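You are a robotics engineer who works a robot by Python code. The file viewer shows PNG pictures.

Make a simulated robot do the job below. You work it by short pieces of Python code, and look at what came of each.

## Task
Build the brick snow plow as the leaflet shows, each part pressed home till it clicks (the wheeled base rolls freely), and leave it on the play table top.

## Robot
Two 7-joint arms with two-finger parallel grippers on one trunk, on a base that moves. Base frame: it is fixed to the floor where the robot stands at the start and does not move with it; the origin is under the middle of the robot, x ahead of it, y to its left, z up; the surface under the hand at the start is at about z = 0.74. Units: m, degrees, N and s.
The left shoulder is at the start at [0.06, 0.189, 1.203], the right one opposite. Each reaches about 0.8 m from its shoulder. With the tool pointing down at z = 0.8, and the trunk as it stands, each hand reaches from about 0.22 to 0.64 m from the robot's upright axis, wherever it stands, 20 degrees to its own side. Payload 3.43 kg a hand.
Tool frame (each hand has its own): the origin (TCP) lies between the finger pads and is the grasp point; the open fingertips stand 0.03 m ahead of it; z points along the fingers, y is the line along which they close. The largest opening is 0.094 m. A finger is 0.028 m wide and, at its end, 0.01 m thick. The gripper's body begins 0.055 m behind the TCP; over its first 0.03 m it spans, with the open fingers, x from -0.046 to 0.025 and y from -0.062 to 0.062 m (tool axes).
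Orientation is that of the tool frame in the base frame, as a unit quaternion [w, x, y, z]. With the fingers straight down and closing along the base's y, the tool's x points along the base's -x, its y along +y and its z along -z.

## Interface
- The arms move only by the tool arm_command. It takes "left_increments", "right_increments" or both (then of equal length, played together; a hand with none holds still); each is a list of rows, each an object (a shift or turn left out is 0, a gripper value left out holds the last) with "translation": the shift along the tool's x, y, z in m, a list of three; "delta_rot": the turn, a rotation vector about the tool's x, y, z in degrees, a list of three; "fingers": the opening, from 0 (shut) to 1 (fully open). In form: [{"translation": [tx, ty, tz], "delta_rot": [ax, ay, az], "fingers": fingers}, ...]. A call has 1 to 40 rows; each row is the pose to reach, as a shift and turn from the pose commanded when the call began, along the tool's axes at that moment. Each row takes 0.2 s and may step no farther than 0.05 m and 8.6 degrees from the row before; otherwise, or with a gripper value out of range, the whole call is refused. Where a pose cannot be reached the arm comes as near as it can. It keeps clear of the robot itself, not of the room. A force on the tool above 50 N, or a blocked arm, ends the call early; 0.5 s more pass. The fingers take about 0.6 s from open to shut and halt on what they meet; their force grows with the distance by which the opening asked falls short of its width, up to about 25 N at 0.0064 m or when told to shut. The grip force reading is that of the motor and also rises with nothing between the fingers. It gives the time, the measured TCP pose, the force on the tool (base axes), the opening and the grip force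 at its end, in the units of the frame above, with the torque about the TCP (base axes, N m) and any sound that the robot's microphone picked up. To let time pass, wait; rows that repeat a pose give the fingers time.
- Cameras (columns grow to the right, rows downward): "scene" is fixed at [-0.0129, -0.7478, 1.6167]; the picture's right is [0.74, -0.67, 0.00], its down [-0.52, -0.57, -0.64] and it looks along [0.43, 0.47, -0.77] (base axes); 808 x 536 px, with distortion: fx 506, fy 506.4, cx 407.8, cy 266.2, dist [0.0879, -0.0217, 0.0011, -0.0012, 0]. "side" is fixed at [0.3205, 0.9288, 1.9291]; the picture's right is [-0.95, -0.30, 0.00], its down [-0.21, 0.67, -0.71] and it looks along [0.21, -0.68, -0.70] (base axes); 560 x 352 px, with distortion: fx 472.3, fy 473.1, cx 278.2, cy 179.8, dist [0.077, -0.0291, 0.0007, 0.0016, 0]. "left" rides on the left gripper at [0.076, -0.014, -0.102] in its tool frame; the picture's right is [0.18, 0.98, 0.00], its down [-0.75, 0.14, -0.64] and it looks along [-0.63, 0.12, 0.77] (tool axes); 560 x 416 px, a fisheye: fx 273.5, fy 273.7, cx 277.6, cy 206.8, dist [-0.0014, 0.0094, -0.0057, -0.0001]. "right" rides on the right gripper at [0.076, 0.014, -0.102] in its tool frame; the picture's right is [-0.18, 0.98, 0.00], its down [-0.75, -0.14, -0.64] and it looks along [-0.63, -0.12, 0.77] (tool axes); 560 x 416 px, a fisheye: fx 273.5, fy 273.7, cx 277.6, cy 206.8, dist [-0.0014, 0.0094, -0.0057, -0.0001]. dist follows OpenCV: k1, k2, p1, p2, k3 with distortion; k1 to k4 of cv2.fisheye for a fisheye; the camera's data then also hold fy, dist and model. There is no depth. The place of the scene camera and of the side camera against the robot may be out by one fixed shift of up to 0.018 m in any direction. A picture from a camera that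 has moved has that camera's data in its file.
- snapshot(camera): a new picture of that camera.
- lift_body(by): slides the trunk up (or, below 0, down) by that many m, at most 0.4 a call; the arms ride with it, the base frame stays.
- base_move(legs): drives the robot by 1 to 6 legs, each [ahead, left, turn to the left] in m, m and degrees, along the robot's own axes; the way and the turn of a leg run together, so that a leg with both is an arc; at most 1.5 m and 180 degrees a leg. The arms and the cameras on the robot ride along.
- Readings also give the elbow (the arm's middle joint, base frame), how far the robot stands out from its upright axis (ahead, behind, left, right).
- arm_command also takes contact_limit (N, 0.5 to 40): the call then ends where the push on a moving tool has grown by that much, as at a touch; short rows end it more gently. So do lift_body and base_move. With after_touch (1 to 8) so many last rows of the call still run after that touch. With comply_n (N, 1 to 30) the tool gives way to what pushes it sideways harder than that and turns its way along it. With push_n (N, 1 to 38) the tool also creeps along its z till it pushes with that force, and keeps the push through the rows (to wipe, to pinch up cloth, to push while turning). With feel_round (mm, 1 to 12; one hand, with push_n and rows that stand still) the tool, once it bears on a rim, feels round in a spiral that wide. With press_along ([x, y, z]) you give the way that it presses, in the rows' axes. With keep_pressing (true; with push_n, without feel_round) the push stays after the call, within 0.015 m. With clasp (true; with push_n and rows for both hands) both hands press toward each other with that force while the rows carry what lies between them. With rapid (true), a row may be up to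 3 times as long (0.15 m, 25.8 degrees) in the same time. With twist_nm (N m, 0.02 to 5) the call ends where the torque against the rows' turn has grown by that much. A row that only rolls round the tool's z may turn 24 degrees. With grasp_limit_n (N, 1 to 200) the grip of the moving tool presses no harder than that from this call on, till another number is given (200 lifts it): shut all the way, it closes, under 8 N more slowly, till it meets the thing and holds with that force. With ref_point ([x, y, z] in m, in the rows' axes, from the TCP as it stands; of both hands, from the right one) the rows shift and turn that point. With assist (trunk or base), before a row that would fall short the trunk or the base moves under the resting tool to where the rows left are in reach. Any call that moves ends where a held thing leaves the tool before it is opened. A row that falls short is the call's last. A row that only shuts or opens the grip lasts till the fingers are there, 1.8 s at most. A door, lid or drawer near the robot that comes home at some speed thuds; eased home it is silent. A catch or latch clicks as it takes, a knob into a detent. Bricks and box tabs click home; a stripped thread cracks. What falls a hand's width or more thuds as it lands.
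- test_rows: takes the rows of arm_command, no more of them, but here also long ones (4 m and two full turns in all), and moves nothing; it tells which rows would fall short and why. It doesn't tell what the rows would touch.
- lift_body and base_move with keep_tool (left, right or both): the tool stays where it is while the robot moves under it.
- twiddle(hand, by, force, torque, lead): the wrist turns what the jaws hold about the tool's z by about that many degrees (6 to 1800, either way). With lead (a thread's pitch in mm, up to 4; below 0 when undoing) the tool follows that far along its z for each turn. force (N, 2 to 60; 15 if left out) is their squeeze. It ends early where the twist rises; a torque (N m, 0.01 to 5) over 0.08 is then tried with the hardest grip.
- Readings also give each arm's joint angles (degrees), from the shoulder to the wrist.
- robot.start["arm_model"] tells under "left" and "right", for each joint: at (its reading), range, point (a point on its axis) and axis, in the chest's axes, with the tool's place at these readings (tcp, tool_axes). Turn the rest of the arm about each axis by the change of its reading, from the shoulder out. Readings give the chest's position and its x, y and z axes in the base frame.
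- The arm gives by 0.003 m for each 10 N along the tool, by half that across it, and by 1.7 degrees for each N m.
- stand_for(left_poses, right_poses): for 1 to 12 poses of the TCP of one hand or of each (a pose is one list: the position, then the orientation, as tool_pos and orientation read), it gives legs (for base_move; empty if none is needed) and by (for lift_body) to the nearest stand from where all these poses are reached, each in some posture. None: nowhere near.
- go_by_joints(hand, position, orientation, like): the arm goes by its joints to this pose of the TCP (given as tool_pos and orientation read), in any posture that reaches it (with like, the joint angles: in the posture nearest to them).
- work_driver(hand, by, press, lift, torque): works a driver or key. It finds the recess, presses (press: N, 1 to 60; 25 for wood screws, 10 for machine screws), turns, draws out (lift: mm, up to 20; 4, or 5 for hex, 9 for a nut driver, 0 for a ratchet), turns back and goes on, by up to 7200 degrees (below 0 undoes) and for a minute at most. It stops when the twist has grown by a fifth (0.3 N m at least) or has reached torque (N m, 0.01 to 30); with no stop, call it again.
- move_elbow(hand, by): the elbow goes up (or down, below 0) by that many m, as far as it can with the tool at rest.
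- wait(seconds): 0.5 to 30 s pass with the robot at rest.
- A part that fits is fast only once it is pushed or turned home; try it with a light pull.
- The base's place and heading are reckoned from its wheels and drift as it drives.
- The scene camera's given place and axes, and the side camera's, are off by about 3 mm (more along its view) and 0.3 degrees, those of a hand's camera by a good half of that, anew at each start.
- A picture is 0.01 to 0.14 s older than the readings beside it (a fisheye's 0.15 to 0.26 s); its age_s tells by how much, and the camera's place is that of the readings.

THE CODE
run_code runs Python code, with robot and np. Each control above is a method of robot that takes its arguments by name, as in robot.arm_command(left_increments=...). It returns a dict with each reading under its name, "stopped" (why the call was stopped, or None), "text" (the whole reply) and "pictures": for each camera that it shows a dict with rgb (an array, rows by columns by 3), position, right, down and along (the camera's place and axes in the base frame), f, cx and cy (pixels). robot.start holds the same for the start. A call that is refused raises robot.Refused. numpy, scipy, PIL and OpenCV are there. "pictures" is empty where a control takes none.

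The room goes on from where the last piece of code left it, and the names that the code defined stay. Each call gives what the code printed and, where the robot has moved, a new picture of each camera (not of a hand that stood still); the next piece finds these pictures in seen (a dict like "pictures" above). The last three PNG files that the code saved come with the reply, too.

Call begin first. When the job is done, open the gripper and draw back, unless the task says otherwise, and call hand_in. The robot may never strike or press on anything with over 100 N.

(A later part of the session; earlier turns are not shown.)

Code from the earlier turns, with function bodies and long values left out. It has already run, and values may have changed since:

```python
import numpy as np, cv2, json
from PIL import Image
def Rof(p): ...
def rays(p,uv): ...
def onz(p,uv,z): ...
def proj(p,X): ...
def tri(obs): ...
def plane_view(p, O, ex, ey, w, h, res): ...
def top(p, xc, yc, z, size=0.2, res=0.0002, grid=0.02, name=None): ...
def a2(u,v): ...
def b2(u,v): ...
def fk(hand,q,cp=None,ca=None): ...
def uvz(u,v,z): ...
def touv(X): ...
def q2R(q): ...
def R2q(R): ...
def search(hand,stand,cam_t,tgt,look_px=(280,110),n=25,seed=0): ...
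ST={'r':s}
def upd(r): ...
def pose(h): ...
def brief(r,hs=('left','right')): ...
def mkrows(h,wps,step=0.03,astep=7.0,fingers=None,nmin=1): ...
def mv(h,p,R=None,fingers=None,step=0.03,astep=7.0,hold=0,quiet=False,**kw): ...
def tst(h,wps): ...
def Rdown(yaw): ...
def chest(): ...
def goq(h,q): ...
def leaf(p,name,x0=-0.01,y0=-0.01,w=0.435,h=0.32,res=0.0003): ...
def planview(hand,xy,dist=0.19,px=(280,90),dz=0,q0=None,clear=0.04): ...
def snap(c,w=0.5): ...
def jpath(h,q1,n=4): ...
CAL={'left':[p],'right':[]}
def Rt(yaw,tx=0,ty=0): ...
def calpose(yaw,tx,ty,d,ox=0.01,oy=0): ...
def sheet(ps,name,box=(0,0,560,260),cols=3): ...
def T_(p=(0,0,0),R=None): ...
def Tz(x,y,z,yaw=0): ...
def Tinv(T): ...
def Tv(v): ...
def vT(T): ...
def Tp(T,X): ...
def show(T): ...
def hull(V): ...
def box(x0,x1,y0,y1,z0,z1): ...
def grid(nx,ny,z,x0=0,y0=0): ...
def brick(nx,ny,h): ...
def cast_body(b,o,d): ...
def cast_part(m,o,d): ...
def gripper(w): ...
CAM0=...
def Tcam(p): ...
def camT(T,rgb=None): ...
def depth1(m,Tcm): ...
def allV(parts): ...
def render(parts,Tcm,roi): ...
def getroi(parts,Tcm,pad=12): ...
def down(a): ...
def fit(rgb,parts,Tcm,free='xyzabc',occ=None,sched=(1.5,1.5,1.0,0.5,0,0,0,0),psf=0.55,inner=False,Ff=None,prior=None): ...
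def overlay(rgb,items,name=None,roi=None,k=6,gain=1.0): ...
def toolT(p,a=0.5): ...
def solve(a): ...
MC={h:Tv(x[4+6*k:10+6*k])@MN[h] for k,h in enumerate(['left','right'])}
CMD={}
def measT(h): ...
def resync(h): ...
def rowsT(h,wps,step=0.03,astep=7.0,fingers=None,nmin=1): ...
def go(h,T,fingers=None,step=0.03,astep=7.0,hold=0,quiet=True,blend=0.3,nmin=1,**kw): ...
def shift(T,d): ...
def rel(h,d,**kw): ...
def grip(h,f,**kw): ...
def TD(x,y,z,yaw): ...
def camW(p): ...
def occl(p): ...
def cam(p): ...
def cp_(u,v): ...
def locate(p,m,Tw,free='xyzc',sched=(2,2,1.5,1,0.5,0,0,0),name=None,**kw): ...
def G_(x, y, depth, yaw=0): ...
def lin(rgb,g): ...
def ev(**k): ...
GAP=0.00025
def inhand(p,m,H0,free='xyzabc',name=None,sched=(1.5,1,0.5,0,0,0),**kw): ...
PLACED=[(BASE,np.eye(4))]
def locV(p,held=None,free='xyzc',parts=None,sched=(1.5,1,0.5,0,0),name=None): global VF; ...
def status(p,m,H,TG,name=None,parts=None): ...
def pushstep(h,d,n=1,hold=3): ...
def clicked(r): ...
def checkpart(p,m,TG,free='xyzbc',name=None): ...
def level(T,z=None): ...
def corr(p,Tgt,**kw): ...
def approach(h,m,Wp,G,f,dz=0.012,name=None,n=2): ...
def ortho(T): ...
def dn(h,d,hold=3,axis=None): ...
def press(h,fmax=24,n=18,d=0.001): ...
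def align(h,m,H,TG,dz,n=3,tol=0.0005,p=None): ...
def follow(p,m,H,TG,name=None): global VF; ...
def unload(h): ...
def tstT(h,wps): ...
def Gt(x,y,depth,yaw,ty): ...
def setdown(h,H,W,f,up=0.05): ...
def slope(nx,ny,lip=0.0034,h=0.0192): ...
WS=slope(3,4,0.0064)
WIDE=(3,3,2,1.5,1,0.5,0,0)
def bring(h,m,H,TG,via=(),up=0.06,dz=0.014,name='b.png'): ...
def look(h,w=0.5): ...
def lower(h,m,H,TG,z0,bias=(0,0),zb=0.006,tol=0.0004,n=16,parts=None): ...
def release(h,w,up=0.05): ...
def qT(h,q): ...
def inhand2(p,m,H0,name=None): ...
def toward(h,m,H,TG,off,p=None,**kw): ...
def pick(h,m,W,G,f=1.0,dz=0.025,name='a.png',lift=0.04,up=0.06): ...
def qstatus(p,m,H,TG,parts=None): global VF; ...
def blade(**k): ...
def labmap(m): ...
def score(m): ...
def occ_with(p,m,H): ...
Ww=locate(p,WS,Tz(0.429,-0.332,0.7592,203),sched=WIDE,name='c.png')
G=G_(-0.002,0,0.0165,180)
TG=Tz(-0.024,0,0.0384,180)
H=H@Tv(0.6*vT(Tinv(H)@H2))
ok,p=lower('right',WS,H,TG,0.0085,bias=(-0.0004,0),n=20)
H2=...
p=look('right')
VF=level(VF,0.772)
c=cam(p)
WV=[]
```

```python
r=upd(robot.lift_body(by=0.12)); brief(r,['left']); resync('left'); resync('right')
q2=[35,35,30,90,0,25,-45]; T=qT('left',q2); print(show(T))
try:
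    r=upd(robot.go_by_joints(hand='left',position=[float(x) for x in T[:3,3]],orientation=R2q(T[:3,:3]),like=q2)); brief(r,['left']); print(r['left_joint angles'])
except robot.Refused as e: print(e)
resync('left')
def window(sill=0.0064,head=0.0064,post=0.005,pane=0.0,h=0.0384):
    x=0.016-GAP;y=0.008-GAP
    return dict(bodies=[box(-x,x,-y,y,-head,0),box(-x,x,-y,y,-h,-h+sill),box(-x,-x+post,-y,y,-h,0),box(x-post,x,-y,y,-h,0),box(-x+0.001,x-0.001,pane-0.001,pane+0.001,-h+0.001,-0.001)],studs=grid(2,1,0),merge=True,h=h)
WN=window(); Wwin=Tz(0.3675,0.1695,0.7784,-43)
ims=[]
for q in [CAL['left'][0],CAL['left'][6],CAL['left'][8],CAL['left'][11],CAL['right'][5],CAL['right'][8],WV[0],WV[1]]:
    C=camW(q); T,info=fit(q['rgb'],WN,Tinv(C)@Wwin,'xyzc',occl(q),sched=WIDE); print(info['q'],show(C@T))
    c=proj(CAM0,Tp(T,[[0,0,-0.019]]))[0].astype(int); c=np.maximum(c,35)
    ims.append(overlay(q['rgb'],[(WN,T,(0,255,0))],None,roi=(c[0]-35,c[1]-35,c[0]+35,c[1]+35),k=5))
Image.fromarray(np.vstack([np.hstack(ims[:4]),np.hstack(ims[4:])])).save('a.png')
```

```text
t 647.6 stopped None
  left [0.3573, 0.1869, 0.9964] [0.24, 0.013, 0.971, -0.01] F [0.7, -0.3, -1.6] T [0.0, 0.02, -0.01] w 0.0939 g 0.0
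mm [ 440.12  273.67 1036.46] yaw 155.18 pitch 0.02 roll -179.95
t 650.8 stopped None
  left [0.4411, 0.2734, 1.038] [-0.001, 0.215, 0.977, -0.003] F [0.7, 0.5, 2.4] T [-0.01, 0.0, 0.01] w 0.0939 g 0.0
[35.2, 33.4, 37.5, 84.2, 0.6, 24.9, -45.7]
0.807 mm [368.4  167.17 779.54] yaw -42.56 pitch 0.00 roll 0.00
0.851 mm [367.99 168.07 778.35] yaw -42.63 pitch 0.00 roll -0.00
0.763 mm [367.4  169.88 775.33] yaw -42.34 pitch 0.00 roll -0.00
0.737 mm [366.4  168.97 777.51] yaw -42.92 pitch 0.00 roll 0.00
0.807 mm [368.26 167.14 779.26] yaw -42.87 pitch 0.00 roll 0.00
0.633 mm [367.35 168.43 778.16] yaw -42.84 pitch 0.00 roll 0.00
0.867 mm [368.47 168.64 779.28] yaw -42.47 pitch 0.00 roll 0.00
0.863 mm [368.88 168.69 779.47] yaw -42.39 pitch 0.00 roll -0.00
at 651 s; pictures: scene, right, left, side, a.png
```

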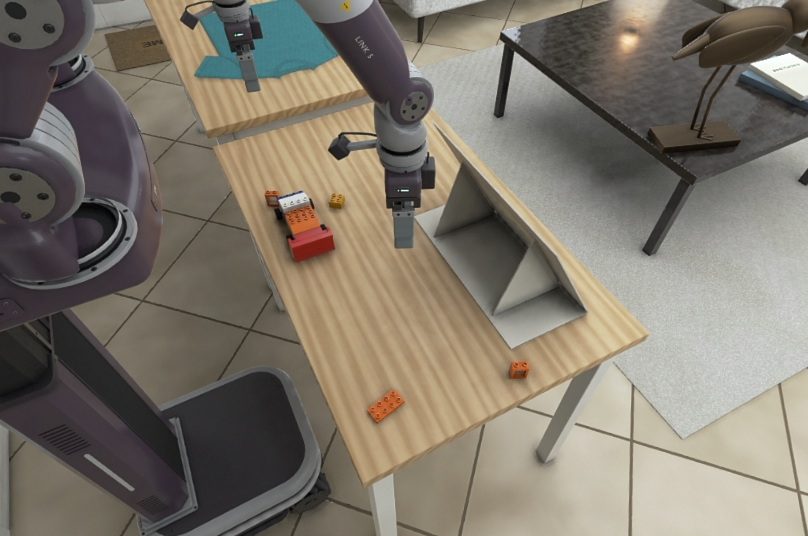

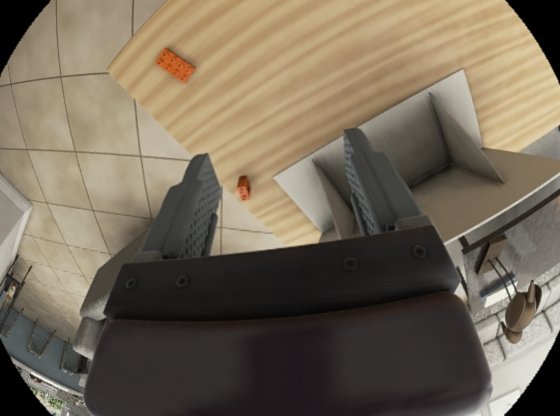

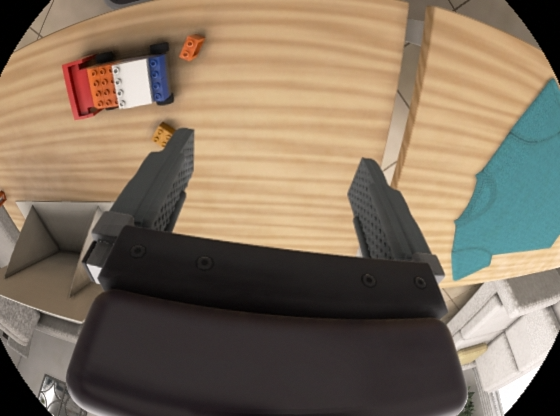

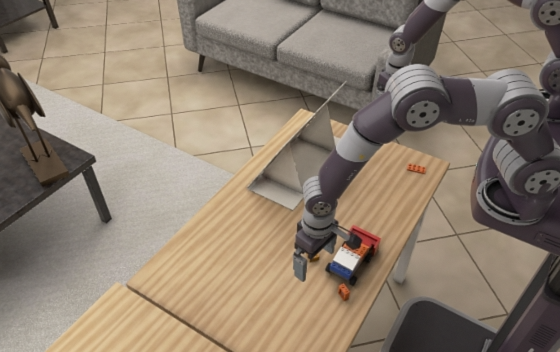

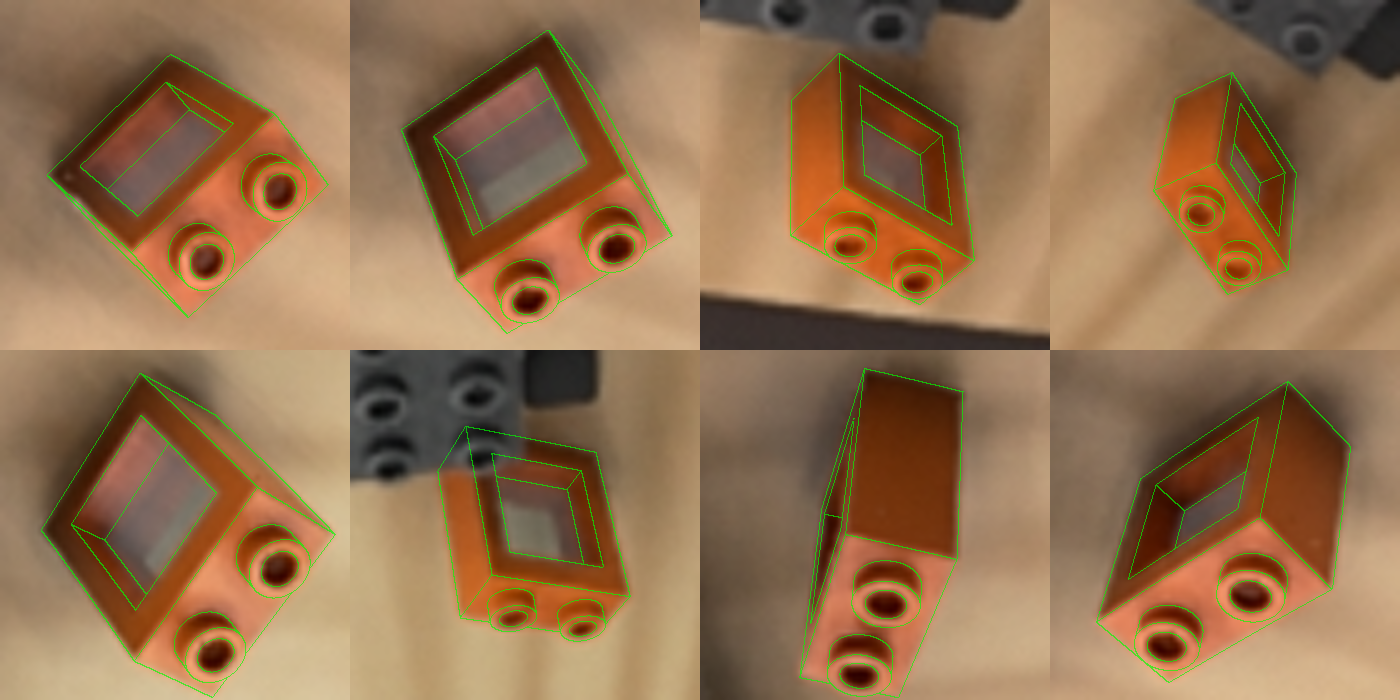

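```python
r=upd(robot.lift_body(by=-0.12)); brief(r,[]); resync('left'); resync('right')
G=G_(0,0,0.014,90)
go('left',TD(0.40,0.20,0.90,47))
H=pick('left',WN,Tz(0.3684,0.1686,0.7784,-42.6),G,f=0.47,dz=0.028,up=0.055,lift=0.06)
TG=Tz(0.016,0.024,0.064,0)
print(show(VF@TG@Tinv(H)))
p=bring('left',WN,H,TG,dz=0.022,up=0.05); print(ST['r']['left_joint angles'])
H2=inhand(p,WN,H,'xyzc',sched=(0,0,0),inner=True)
```

```text
t 652.8 stopped None
  first fit 0.766 mm [368.29 169.19 778.64] yaw -42.40 pitch 0.00 roll -0.00
  fit q 0.733 mm [368.84 169.14 778.46] yaw -42.24 pitch 0.00 roll 0.00 | moved 0.6
  corr (tool) mm [ 2.02 -1.3  28.08] deg [-0.03  0.15 -0.3 ]
  fit q 0.693 mm [369.01 169.76 777.51] yaw -42.36 pitch 0.00 roll 0.00 | moved 1.1
  tool vs. grasp mm [ 1.77 -1.19 -0.17] yaw -0.25 pitch -0.15 roll 0.10 TCP [0.3687 0.1676 0.7937]
  width 0.0307 [-0.5, 0.6, 1.0]
  inhand q 0.702 change (part axes): mm [ 0.34  0.86 -0.22] yaw 0.49 pitch 0.00 roll 0.00
  inhand q 0.714 change (part axes): mm [-0.22  0.91 -1.19] yaw -0.12 pitch -0.29 roll -0.76
  joints [20.7, 29.1, 49.6, 96.4, -0.1, 4.7, 42.2]
mm [389.58  40.14 853.53] yaw 163.29 pitch 0.91 roll 179.81
  vehicle q 0.775 mm [375.05  60.29 772.4 ] yaw -106.43 pitch 0.00 roll 0.00 | change mm [0.78 0.54 0.4 ] yaw 0.16 pitch 0.00 roll 0.00
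  corr (tool) mm [-0.62  0.22 11.3 ] deg [-0.    0.    0.01]
  vehicle q 0.783 mm [374.71  59.87 772.3 ] yaw -106.45 pitch 0.00 roll 0.00 | change mm [ 0.49 -0.2  -0.1 ] yaw -0.02 pitch 0.00 roll -0.00
  part rel. target mm [-0.77 -0.33 22.66] yaw 0.00 pitch 0.22 roll 0.27
[-2.3, 29.2, 44.7, 94.3, -2.5, 10.5, 2.9]
  inhand q 0.673 change (part axes): mm [ 0.18 -0.89  1.52] yaw 0.38 pitch 0.00 roll 0.00
at 670 s; pictures: scene, right, left, side, a.png, b.png
```

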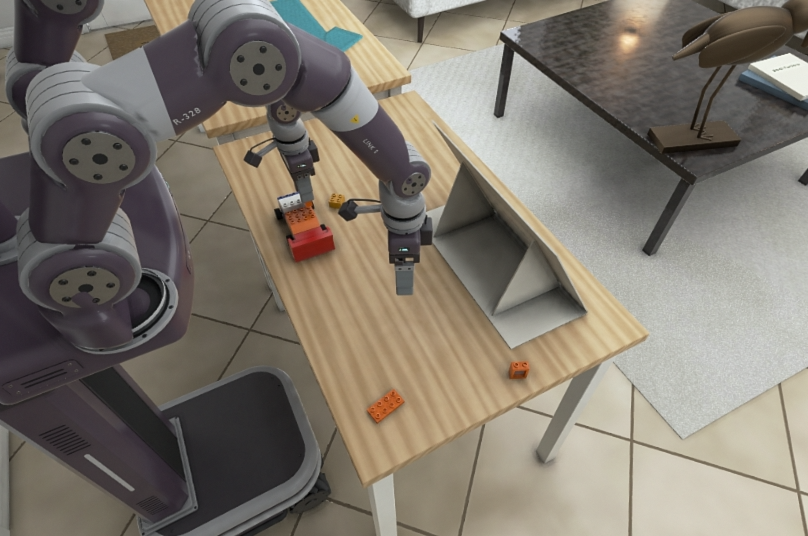

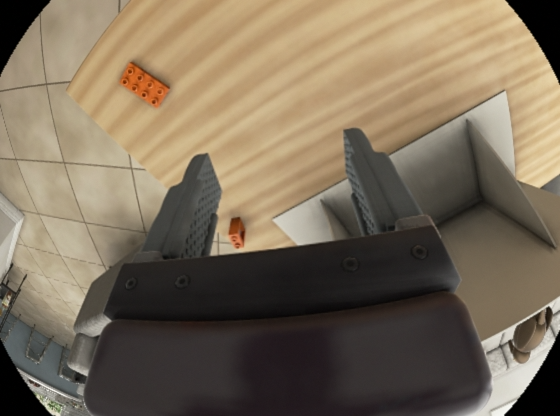

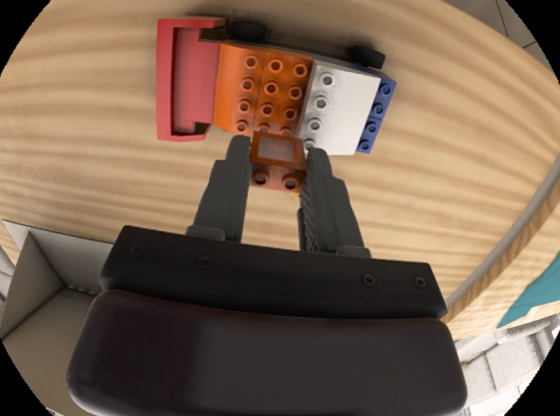

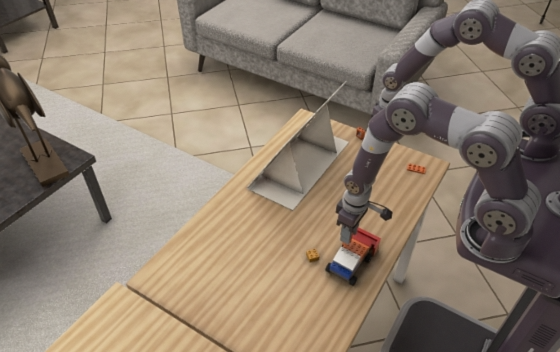

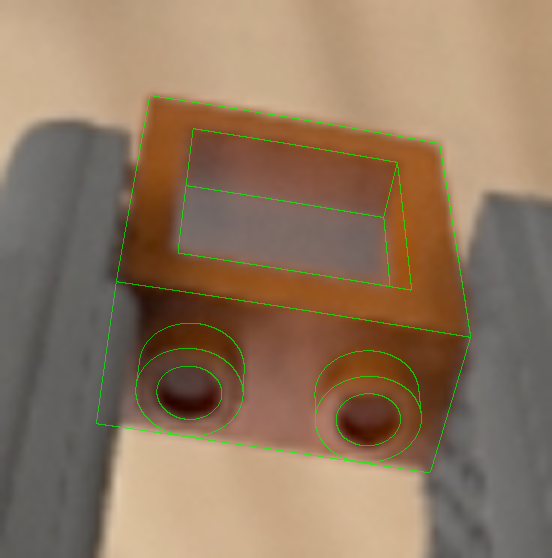

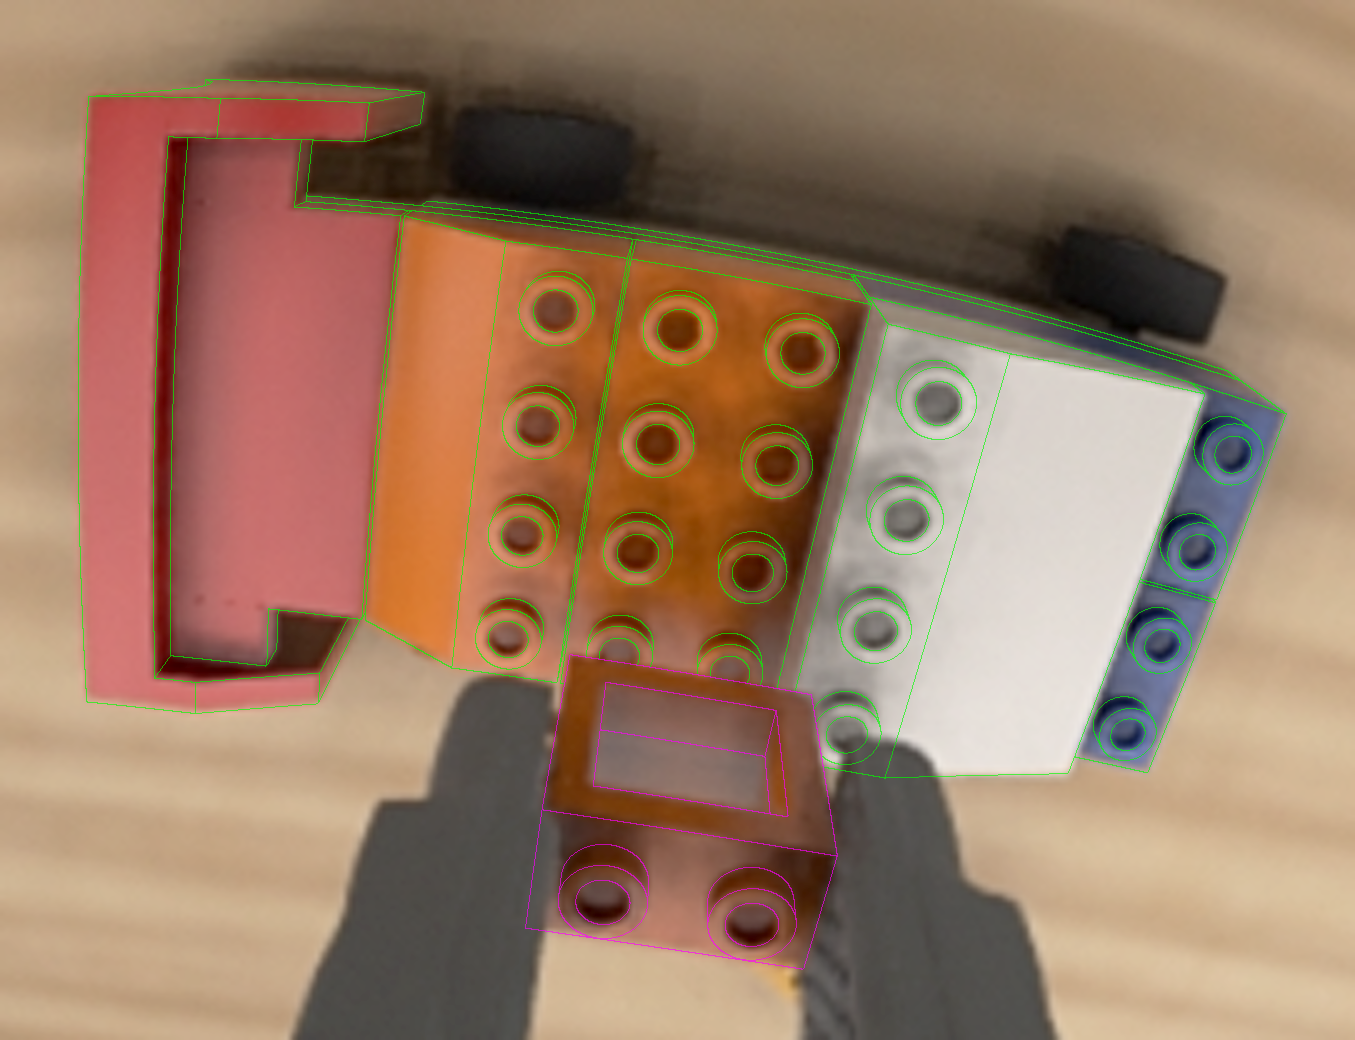

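```python
H=inhand(p,WN,Tinv(G),'xyzc',sched=(2,1.5,1,0.5,0,0,0),inner=True)
Hx=inhand(p,WN,H,'xyzc',sched=(0,0,0))
toward('left',WN,H,TG,(0.002,0,0.017))
toward('left',WN,H,TG,(0.0015,0,0.008),step=0.003,contact_limit=5)
ok,p=lower('left',WN,H,TG,0.0065,bias=(0.0003,0),n=20)
print(ok)
if ok:
    print('click',press('left',fmax=14))
    p=look('left'); H2=inhand(p,WN,H,'xyzc',sched=(1,0.5,0,0),inner=True); follow(p,WN,H2,TG,'a.png')
```

```text
inhand q 0.22 change (part axes): mm [ 0.68 -0.29 -0.93] yaw -0.21 pitch 0.00 roll 0.00
  inhand q 0.124 change (part axes): mm [ 0.42 -2.27  4.12] yaw 0.56 pitch 0.00 roll 0.00
  q 0.79 err(veh) mm [-0.19 -4.13 23.3 ] yaw -0.31 tilt 1.18 0.41 Fz -0.4
  corr (tool) mm [-4.35 -2.1   6.38] deg [ 0.32  0.95 -0.31]
  q 0.76 err(veh) mm [ 2.24  0.41 17.03] yaw -0.30 tilt 0.11 0.12 Fz -0.2
  corr (tool) mm [0.4  0.76 9.04] deg [ 0.   0.  -0.3]
  q 0.76 err(veh) mm [1.52 0.69 7.93] yaw 0.20 tilt 0.00 0.12 Fz -1.3
  q 0.76 err(veh) mm [1.13 0.73 6.16] yaw 0.22 tilt -0.06 0.13 Fz -0.3
  q 0.77 err(veh) mm [ 0.27 -0.18  6.28] yaw 0.19 tilt -0.03 0.08 Fz 0.0
  q 0.76 err(veh) mm [-0.01 -0.17  5.5 ] yaw 0.20 tilt -0.04 0.08 Fz 0.2
  q 0.76 err(veh) mm [0.6  0.26 3.73] yaw -0.30 tilt -0.09 0.12 Fz 0.0
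  q 0.76 err(veh) mm [ 0.99 -0.1   3.89] yaw 0.20 tilt -0.19 0.08 Fz -0.1
  q 0.75 err(veh) mm [0.09 0.43 4.18] yaw 0.19 tilt -0.11 0.06 Fz -0.6
  q 0.77 err(veh) mm [0.03 0.38 3.35] yaw 0.19 tilt -0.13 0.08 Fz 0.5
  q 0.76 err(veh) mm [0.28 0.07 3.  ] yaw 0.16 tilt -0.06 0.09 Fz 3.0
True
   z [0.3945, 0.0392, 0.8553] F [0.2, 0.7, 5.3] T [0.06, -0.02, -0.01] w 0.0307  
   z [0.3942, 0.0398, 0.8563] F [-0.5, -0.3, 7.4] T [0.06, 0.0, -0.01] w 0.0307  
   z [0.3946, 0.0399, 0.8567] F [-0.9, 0.1, 10.5] T [0.13, 0.01, 0.03] w 0.0307  
   z [0.3952, 0.0402, 0.8551] F [0.9, -0.4, 13.1] T [0.1, -0.01, 0.03] w 0.0307  
   z [0.3951, 0.0399, 0.8551] F [-0.1, 0.0, 15.7] T [0.14, 0.01, -0.02] w 0.0307  
click False
  inhand q 0.259 change (part axes): mm [ 0.14 -0.78  1.08] yaw 0.16 pitch 0.00 roll 0.00
  vehicle q 0.762 mm [376.24  62.07 771.75] yaw -106.49 pitch 0.00 roll 0.00 | change mm [-0.28  0.84  0.37] yaw -0.33 pitch 0.00 roll -0.00
  part rel. target mm [ 0.54 -0.76  3.95] yaw 0.33 pitch 0.35 roll 0.02
at 689 s; pictures: scene, left, side, a.png
```

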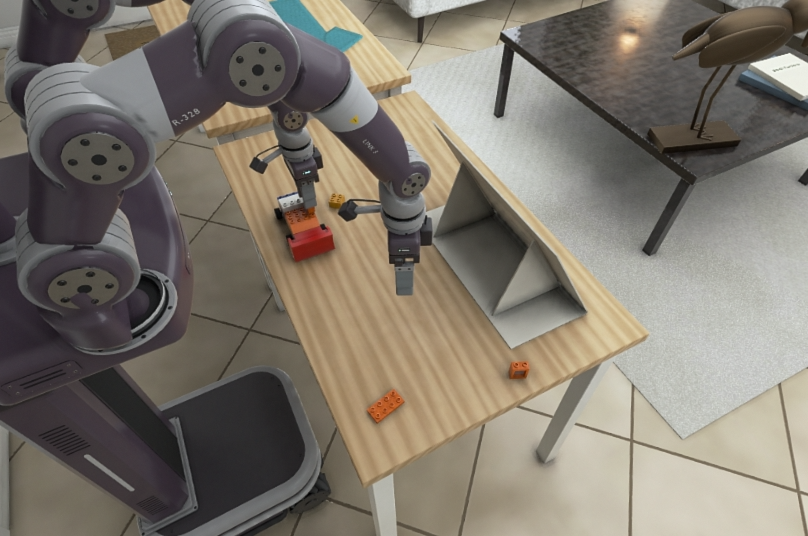

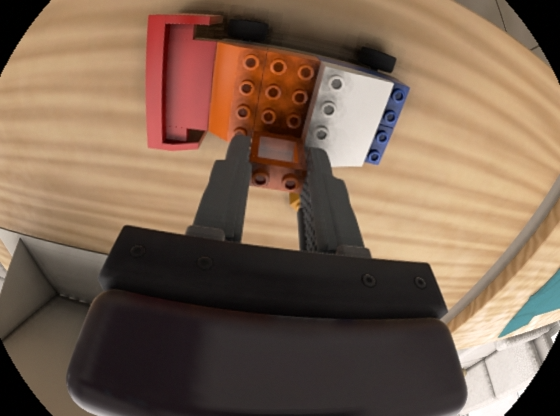

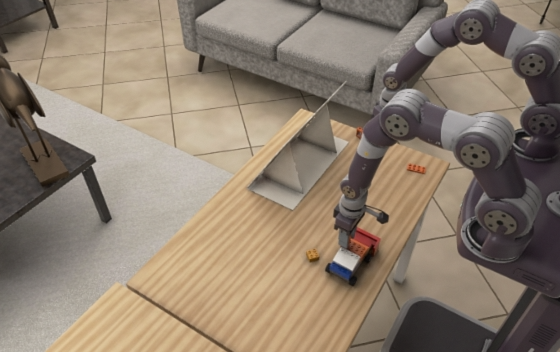

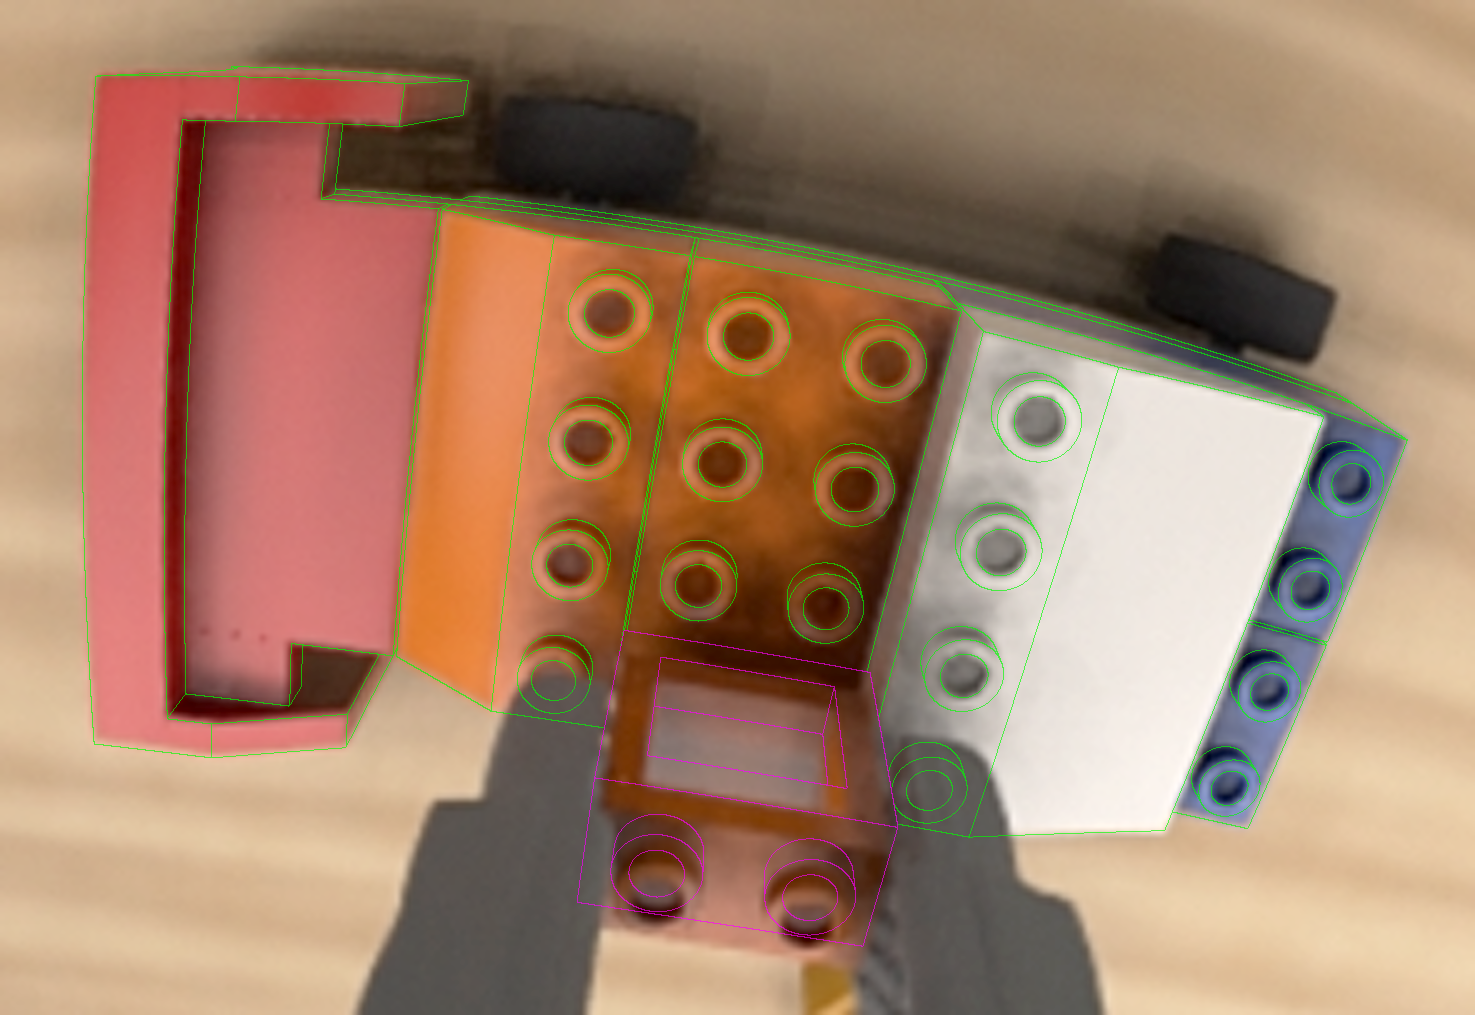

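```python
unload('left'); dn('left',-0.004)
p=look('left')
best=None
for dy in (0.002,0.003,0.004):
    T,info=fit(p['rgb'],WN,Tinv(MC['left'])@Tinv(G)@T_((0.0003,dy,-0.0005)),'xyzc',occl(p),sched=(1.5,1,0.5,0,0,0),inner=True)
    print(info['q'],show(G@MC['left']@T))
    if best is None or info['q']>best[0]: best=(info['q'],MC['left']@T)
H=best[1]
inhand(p,WN,H,'xyzc',sched=(0,0,0)); inhand(p,WN,H,'xyzac',sched=(0,0,0,0))
status(p,WN,H,TG,'a.png');
```

```text
z [0.3952, 0.04, 0.8552] F [-0.5, 0.1, 2.3] T [0.0, 0.01, -0.01] w 0.0307  
unloaded 2.1
   z [0.3946, 0.0402, 0.8588] F [-0.6, -0.7, -0.5] T [0.03, -0.03, -0.02] w 0.0307  
0.735 mm [0.54 1.46 1.77] yaw 0.42 pitch 0.00 roll 0.00
0.735 mm [0.54 1.46 1.78] yaw 0.41 pitch 0.00 roll -0.00
0.736 mm [0.53 1.46 1.76] yaw 0.43 pitch 0.00 roll 0.00
  inhand q 0.585 change (part axes): mm [ 0.02 -0.04  0.1 ] yaw 0.11 pitch 0.00 roll 0.00
  inhand q 0.587 change (part axes): mm [-0.03  0.38 -0.52] yaw 0.13 pitch 0.00 roll -0.50
  vehicle q 0.766 mm [376.61  61.86 772.09] yaw -106.46 pitch 0.00 roll 0.00 | change mm [0.1  0.42 0.34] yaw 0.03 pitch 0.00 roll 0.00
  part rel. target mm [-0.09  1.11  8.92] yaw 0.84 pitch 0.10 roll -0.14
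at 693 s; pictures: scene, left, side, a.png
```

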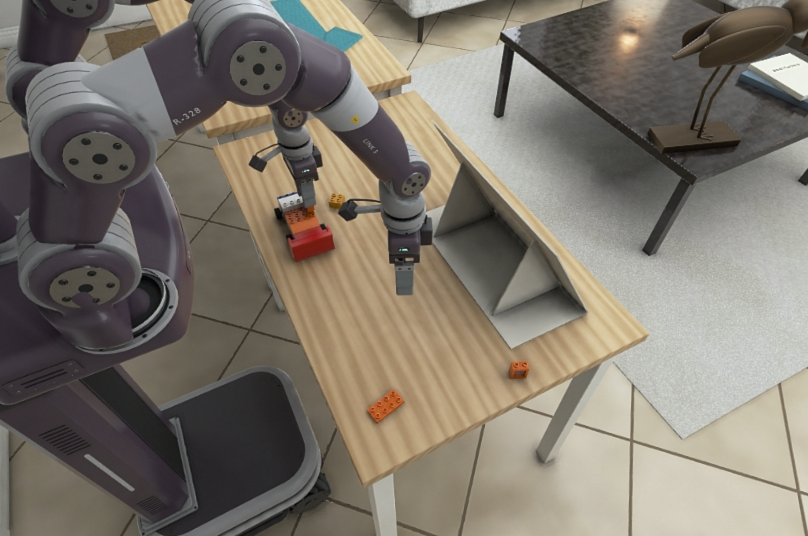

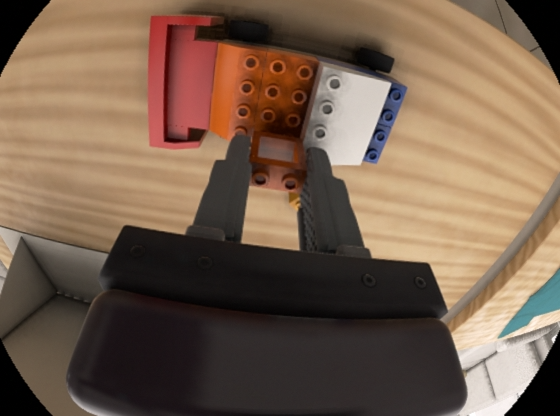

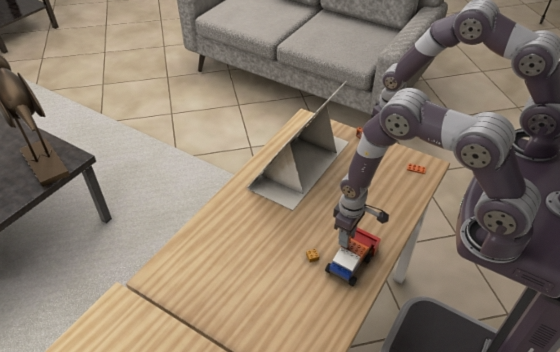

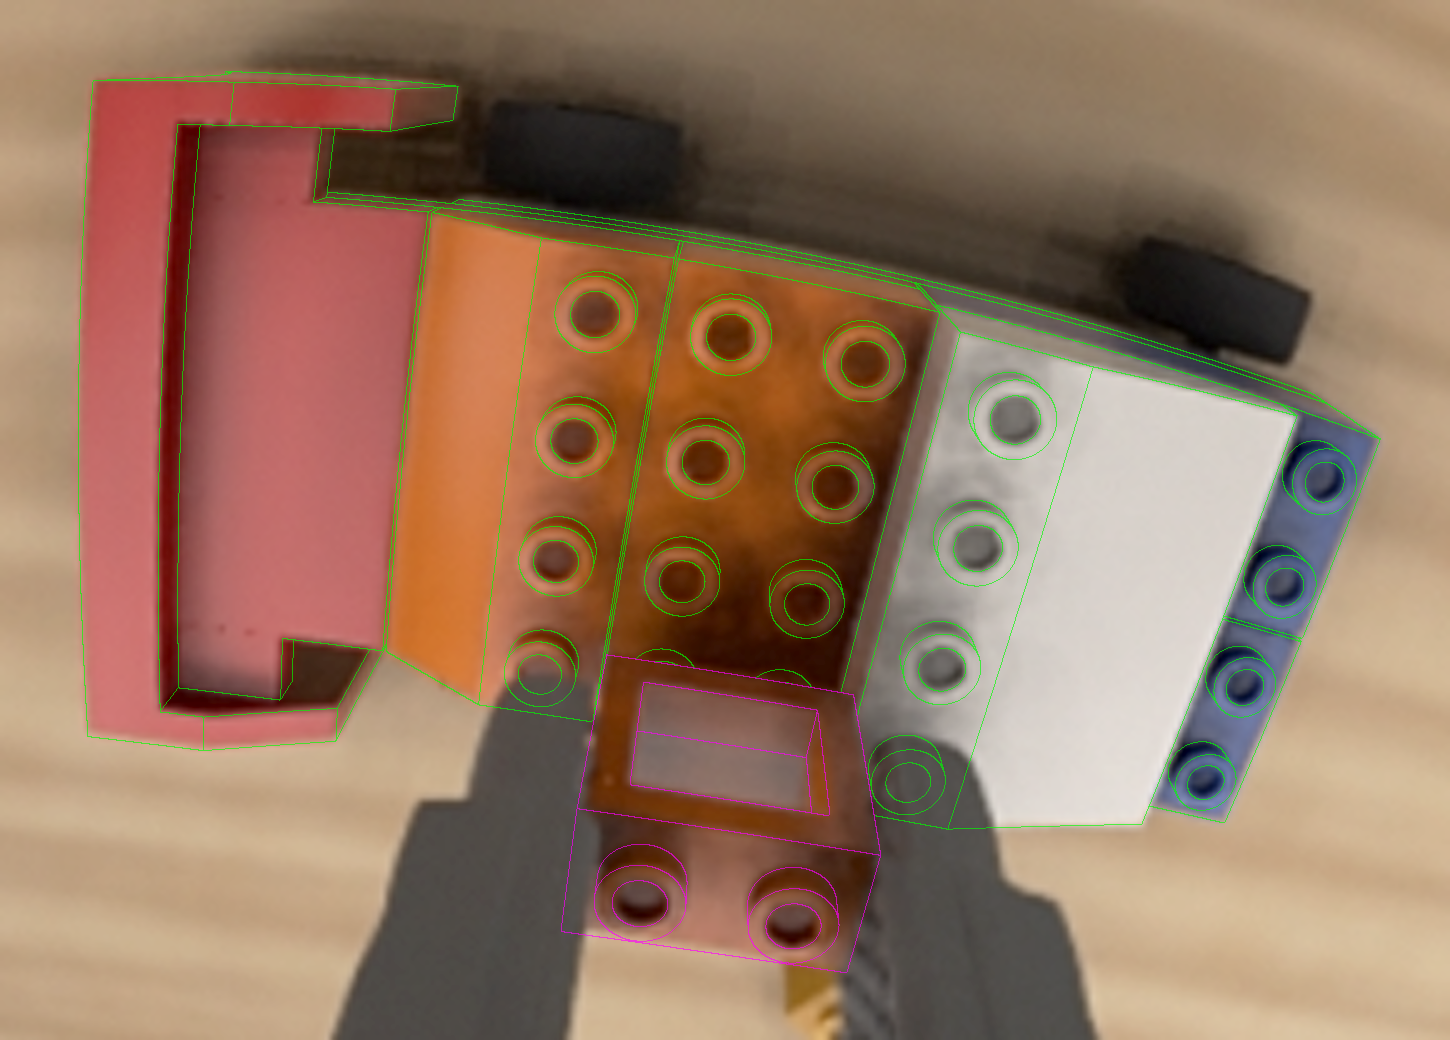

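```python
H=inhand(p,WN,Tinv(G)@Tz(0.0004,0.0025,0.0,0.4),'xyc',sched=(0.5,0,0,0),inner=True); print(show(G@H))
ok,p=lower('left',WN,H,TG,0.0065,bias=(0.0003,0),n=20)
print(ok)
if ok:
    print('click',press('left',fmax=14))
    p=look('left'); H2=inhand(p,WN,H,'xyc',sched=(1,0.5,0,0),inner=True); follow(p,WN,H2,TG,'a.png')
```

```text
inhand q 0.718 change (part axes): mm [-0.08  0.06 -0.  ] yaw -0.05 pitch 0.00 roll 0.00
mm [ 0.32  2.56 -0.  ] yaw 0.35 pitch 0.00 roll 0.00
  q 0.77 err(veh) mm [-0.27  2.2   7.15] yaw 0.76 tilt -0.14 0.10 Fz 0.4
  q 0.78 err(veh) mm [ 0.3  -0.24  7.39] yaw 0.01 tilt 0.03 0.02 Fz 0.1
  q 0.76 err(veh) mm [0.77 0.25 6.82] yaw 0.04 tilt 0.03 -0.00 Fz -0.2
  q 0.76 err(veh) mm [0.79 0.21 6.83] yaw 0.03 tilt 0.03 -0.00 Fz 0.7
  q 0.77 err(veh) mm [0.28 0.21 5.99] yaw 0.03 tilt -0.01 -0.03 Fz 0.7
  q 0.76 err(veh) mm [ 0.41 -1.13  5.15] yaw 0.04 tilt -0.01 0.02 Fz 0.5
  q 0.77 err(veh) mm [-0.35  0.12  4.4 ] yaw 0.01 tilt 0.00 0.02 Fz -0.3
  q 0.76 err(veh) mm [0.32 0.76 3.67] yaw 0.04 tilt -0.03 0.00 Fz -0.2
  q 0.77 err(veh) mm [ 0.36 -0.66  3.94] yaw 0.04 tilt 0.02 -0.03 Fz 0.0
  q 0.76 err(veh) mm [0.06 0.5  3.46] yaw 0.14 tilt 0.09 -0.04 Fz -1.1
  q 0.77 err(veh) mm [-0.08  0.2   3.76] yaw 0.55 tilt 0.04 -0.07 Fz -0.2
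  q 0.76 err(veh) mm [0.04 1.28 3.88] yaw 0.07 tilt -0.10 -0.01 Fz -0.4
  q 0.76 err(veh) mm [0.1  0.5  3.37] yaw 0.18 tilt 0.03 0.00 Fz -0.4
  q 0.76 err(veh) mm [0.07 0.59 3.52] yaw 0.34 tilt -0.05 -0.03 Fz -0.1
  q 0.76 err(veh) mm [0.15 0.52 3.02] yaw 0.35 tilt 0.05 0.03 Fz 0.5
  q 0.75 err(veh) mm [0.17 0.58 3.08] yaw 0.32 tilt -0.00 0.06 Fz -0.9
  q 0.76 err(veh) mm [0.18 0.57 3.06] yaw 0.32 tilt -0.01 0.07 Fz -0.5
  q 0.77 err(veh) mm [0.09 0.54 3.12] yaw 0.42 tilt -0.01 0.02 Fz 0.1
  q 0.76 err(veh) mm [0.13 0.58 3.11] yaw 0.44 tilt -0.01 0.02 Fz -1.0
  q 0.76 err(veh) mm [-0.1   0.56  4.31] yaw -0.06 tilt -0.08 -0.03 Fz 0.3
False
at 716 s; pictures: scene, left, side
```

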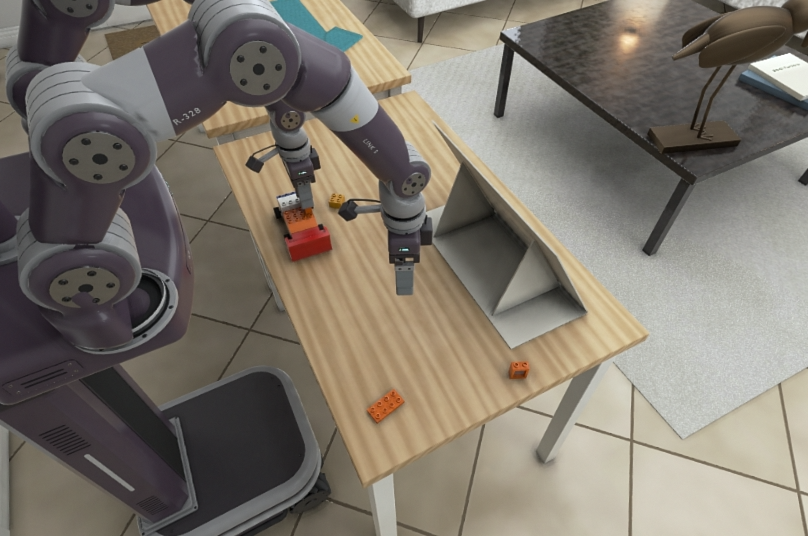

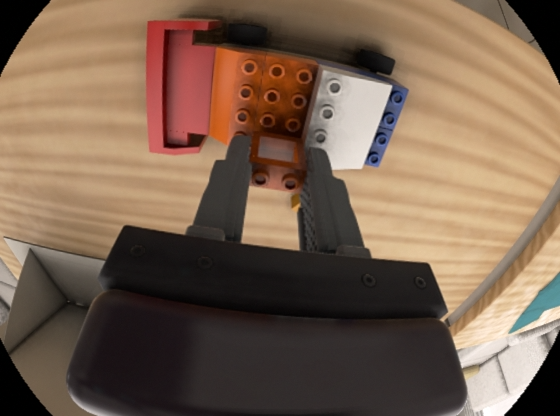

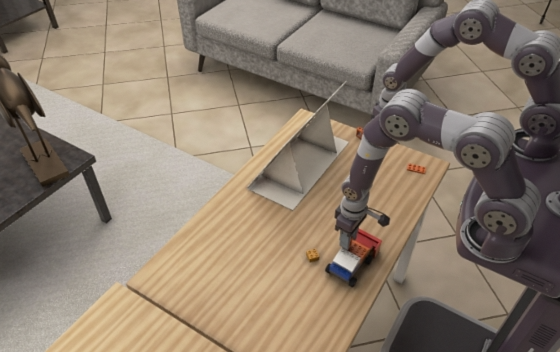

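```python
print(show(VF))
H=H@T_((0,-0.00055,0))
p=look('left'); A,yaw,q=qstatus(p,WN,H,TG)
if np.abs(A[:2]).max()<0.0007:
    print('click',press('left',fmax=14))
    p=look('left'); follow(p,WN,H,TG,'a.png')
```

```text
mm [373.74  65.34 771.63] yaw -108.39 pitch 0.00 roll 0.00
  q 0.77 err(veh) mm [ 0.21 -0.35  3.6 ] yaw -0.06 tilt -0.01 -0.03 Fz -0.5
   z [0.388, 0.042, 0.8545] F [0.6, -1.4, 1.6] T [-0.04, -0.08, 0.01] w 0.0307  
   z [0.3882, 0.0424, 0.8544] F [0.9, 0.4, 2.5] T [0.0, -0.03, 0.04] w 0.0307  
   z [0.3896, 0.0417, 0.8543] F [0.9, -0.3, 2.6] T [-0.01, -0.04, -0.02] w 0.0307  
   z [0.39, 0.0435, 0.8525] F [0.1, -0.8, 4.2] T [-0.02, 0.0, 0.01] w 0.0307  
   z [0.3897, 0.0434, 0.8524] F [1.1, 0.0, 5.2] T [-0.05, -0.13, -0.01] w 0.0307  
   z [0.3898, 0.0419, 0.8514] F [2.3, -0.9, 4.6] T [-0.05, -0.1, 0.02] w 0.0307 ['heard: click'] 
click True
  vehicle q 0.759 mm [374.41  64.23 771.57] yaw -108.41 pitch 0.00 roll -0.00 | change mm [-0.06 -0.1  -1.39] yaw -0.01 pitch 0.00 roll -0.00
  part rel. target mm [ 0.12 -0.25 -0.26] yaw 0.01 pitch 0.06 roll 0.32
at 724 s; pictures: scene, left, side, a.png
```

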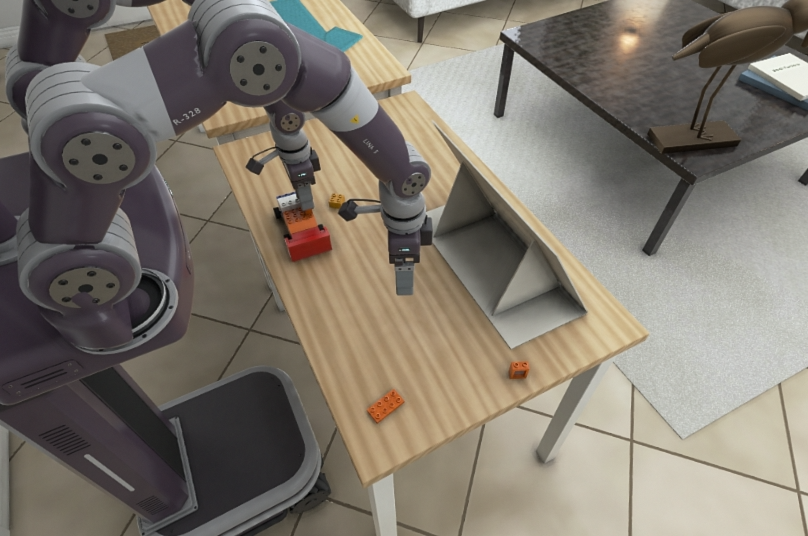

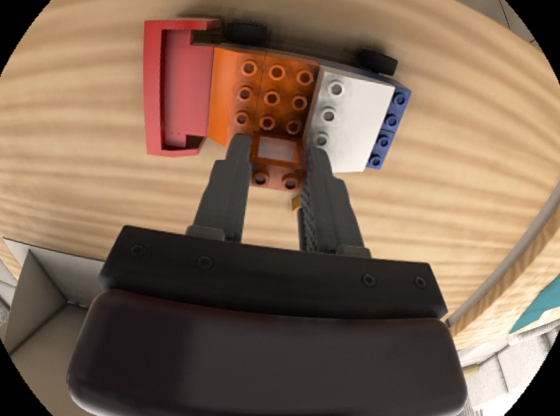

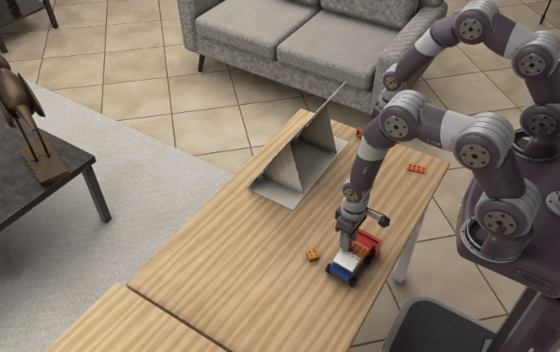

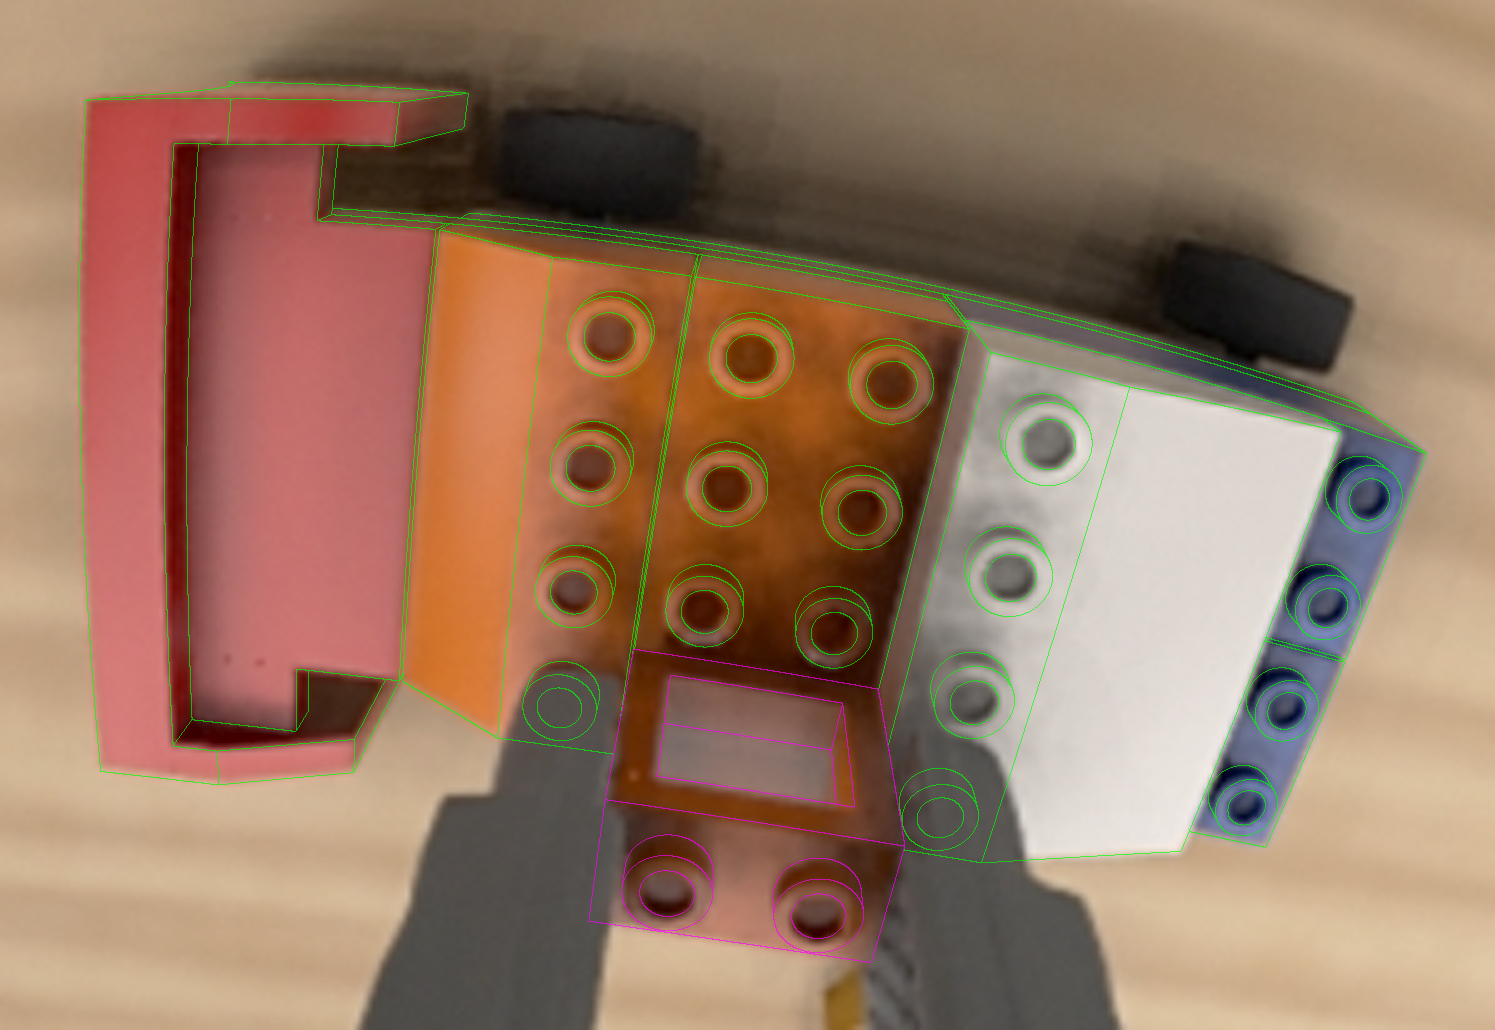

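```python
dn('left',0.001)
release('left',0.032)
PLACED.append((WN,TG))
p=look('left'); locV(p,sched=(2,1.5,1,0.5,0,0),name='c.png'); checkpart(p,WN,TG,'xyc')
VF=level(VF,0.772)
go('left',[shift(CMD['left'],[0,0,0.03]),TD(0.47,0.28,0.96,-15)],fingers=1)
r=upd(robot.base_move(legs=[[0.10,0,0]],keep_tool='both')); brief(r,[]); resync('left'); resync('right'); print(r['robot x, y, heading'])
go('right',[TD(0.41,-0.50,0.92,48),TD(0.44,-0.545,0.87,48)],fingers=0.7,step=0.02)
p=look('right'); top(cam(p),0.45,-0.545,0.7784,(0.12,0.12),0.0002,0.02,'a.png'); print(ST['r']['right_joint angles'])
```

```text
z [0.3897, 0.0417, 0.8514] F [1.6, -0.3, 7.8] T [0.04, -0.14, 0.01] w 0.0307  
   z [0.3898, 0.0415, 0.8514] F [0.6, -0.1, 2.1] T [0.04, -0.12, 0.04] w 0.0307  
unloaded 2.7
  vehicle q 0.766 mm [372.97  63.37 771.94] yaw -108.42 pitch 0.00 roll -0.00 | change mm [ 1.27 -1.1   0.38] yaw -0.01 pitch 0.00 roll -0.00
  part vs. plan q 0.895 mm [ 0.17  0.16 -0.  ] yaw -0.27 pitch 0.00 roll -0.00
t 735.8 stopped None
[0.0599, -0.0573, -14.9]
[23.4, 52.7, 27.7, 65.7, 0.2, 33.9, -86.2]
at 740 s; pictures: scene, right, left, side, c.png, a.png
```

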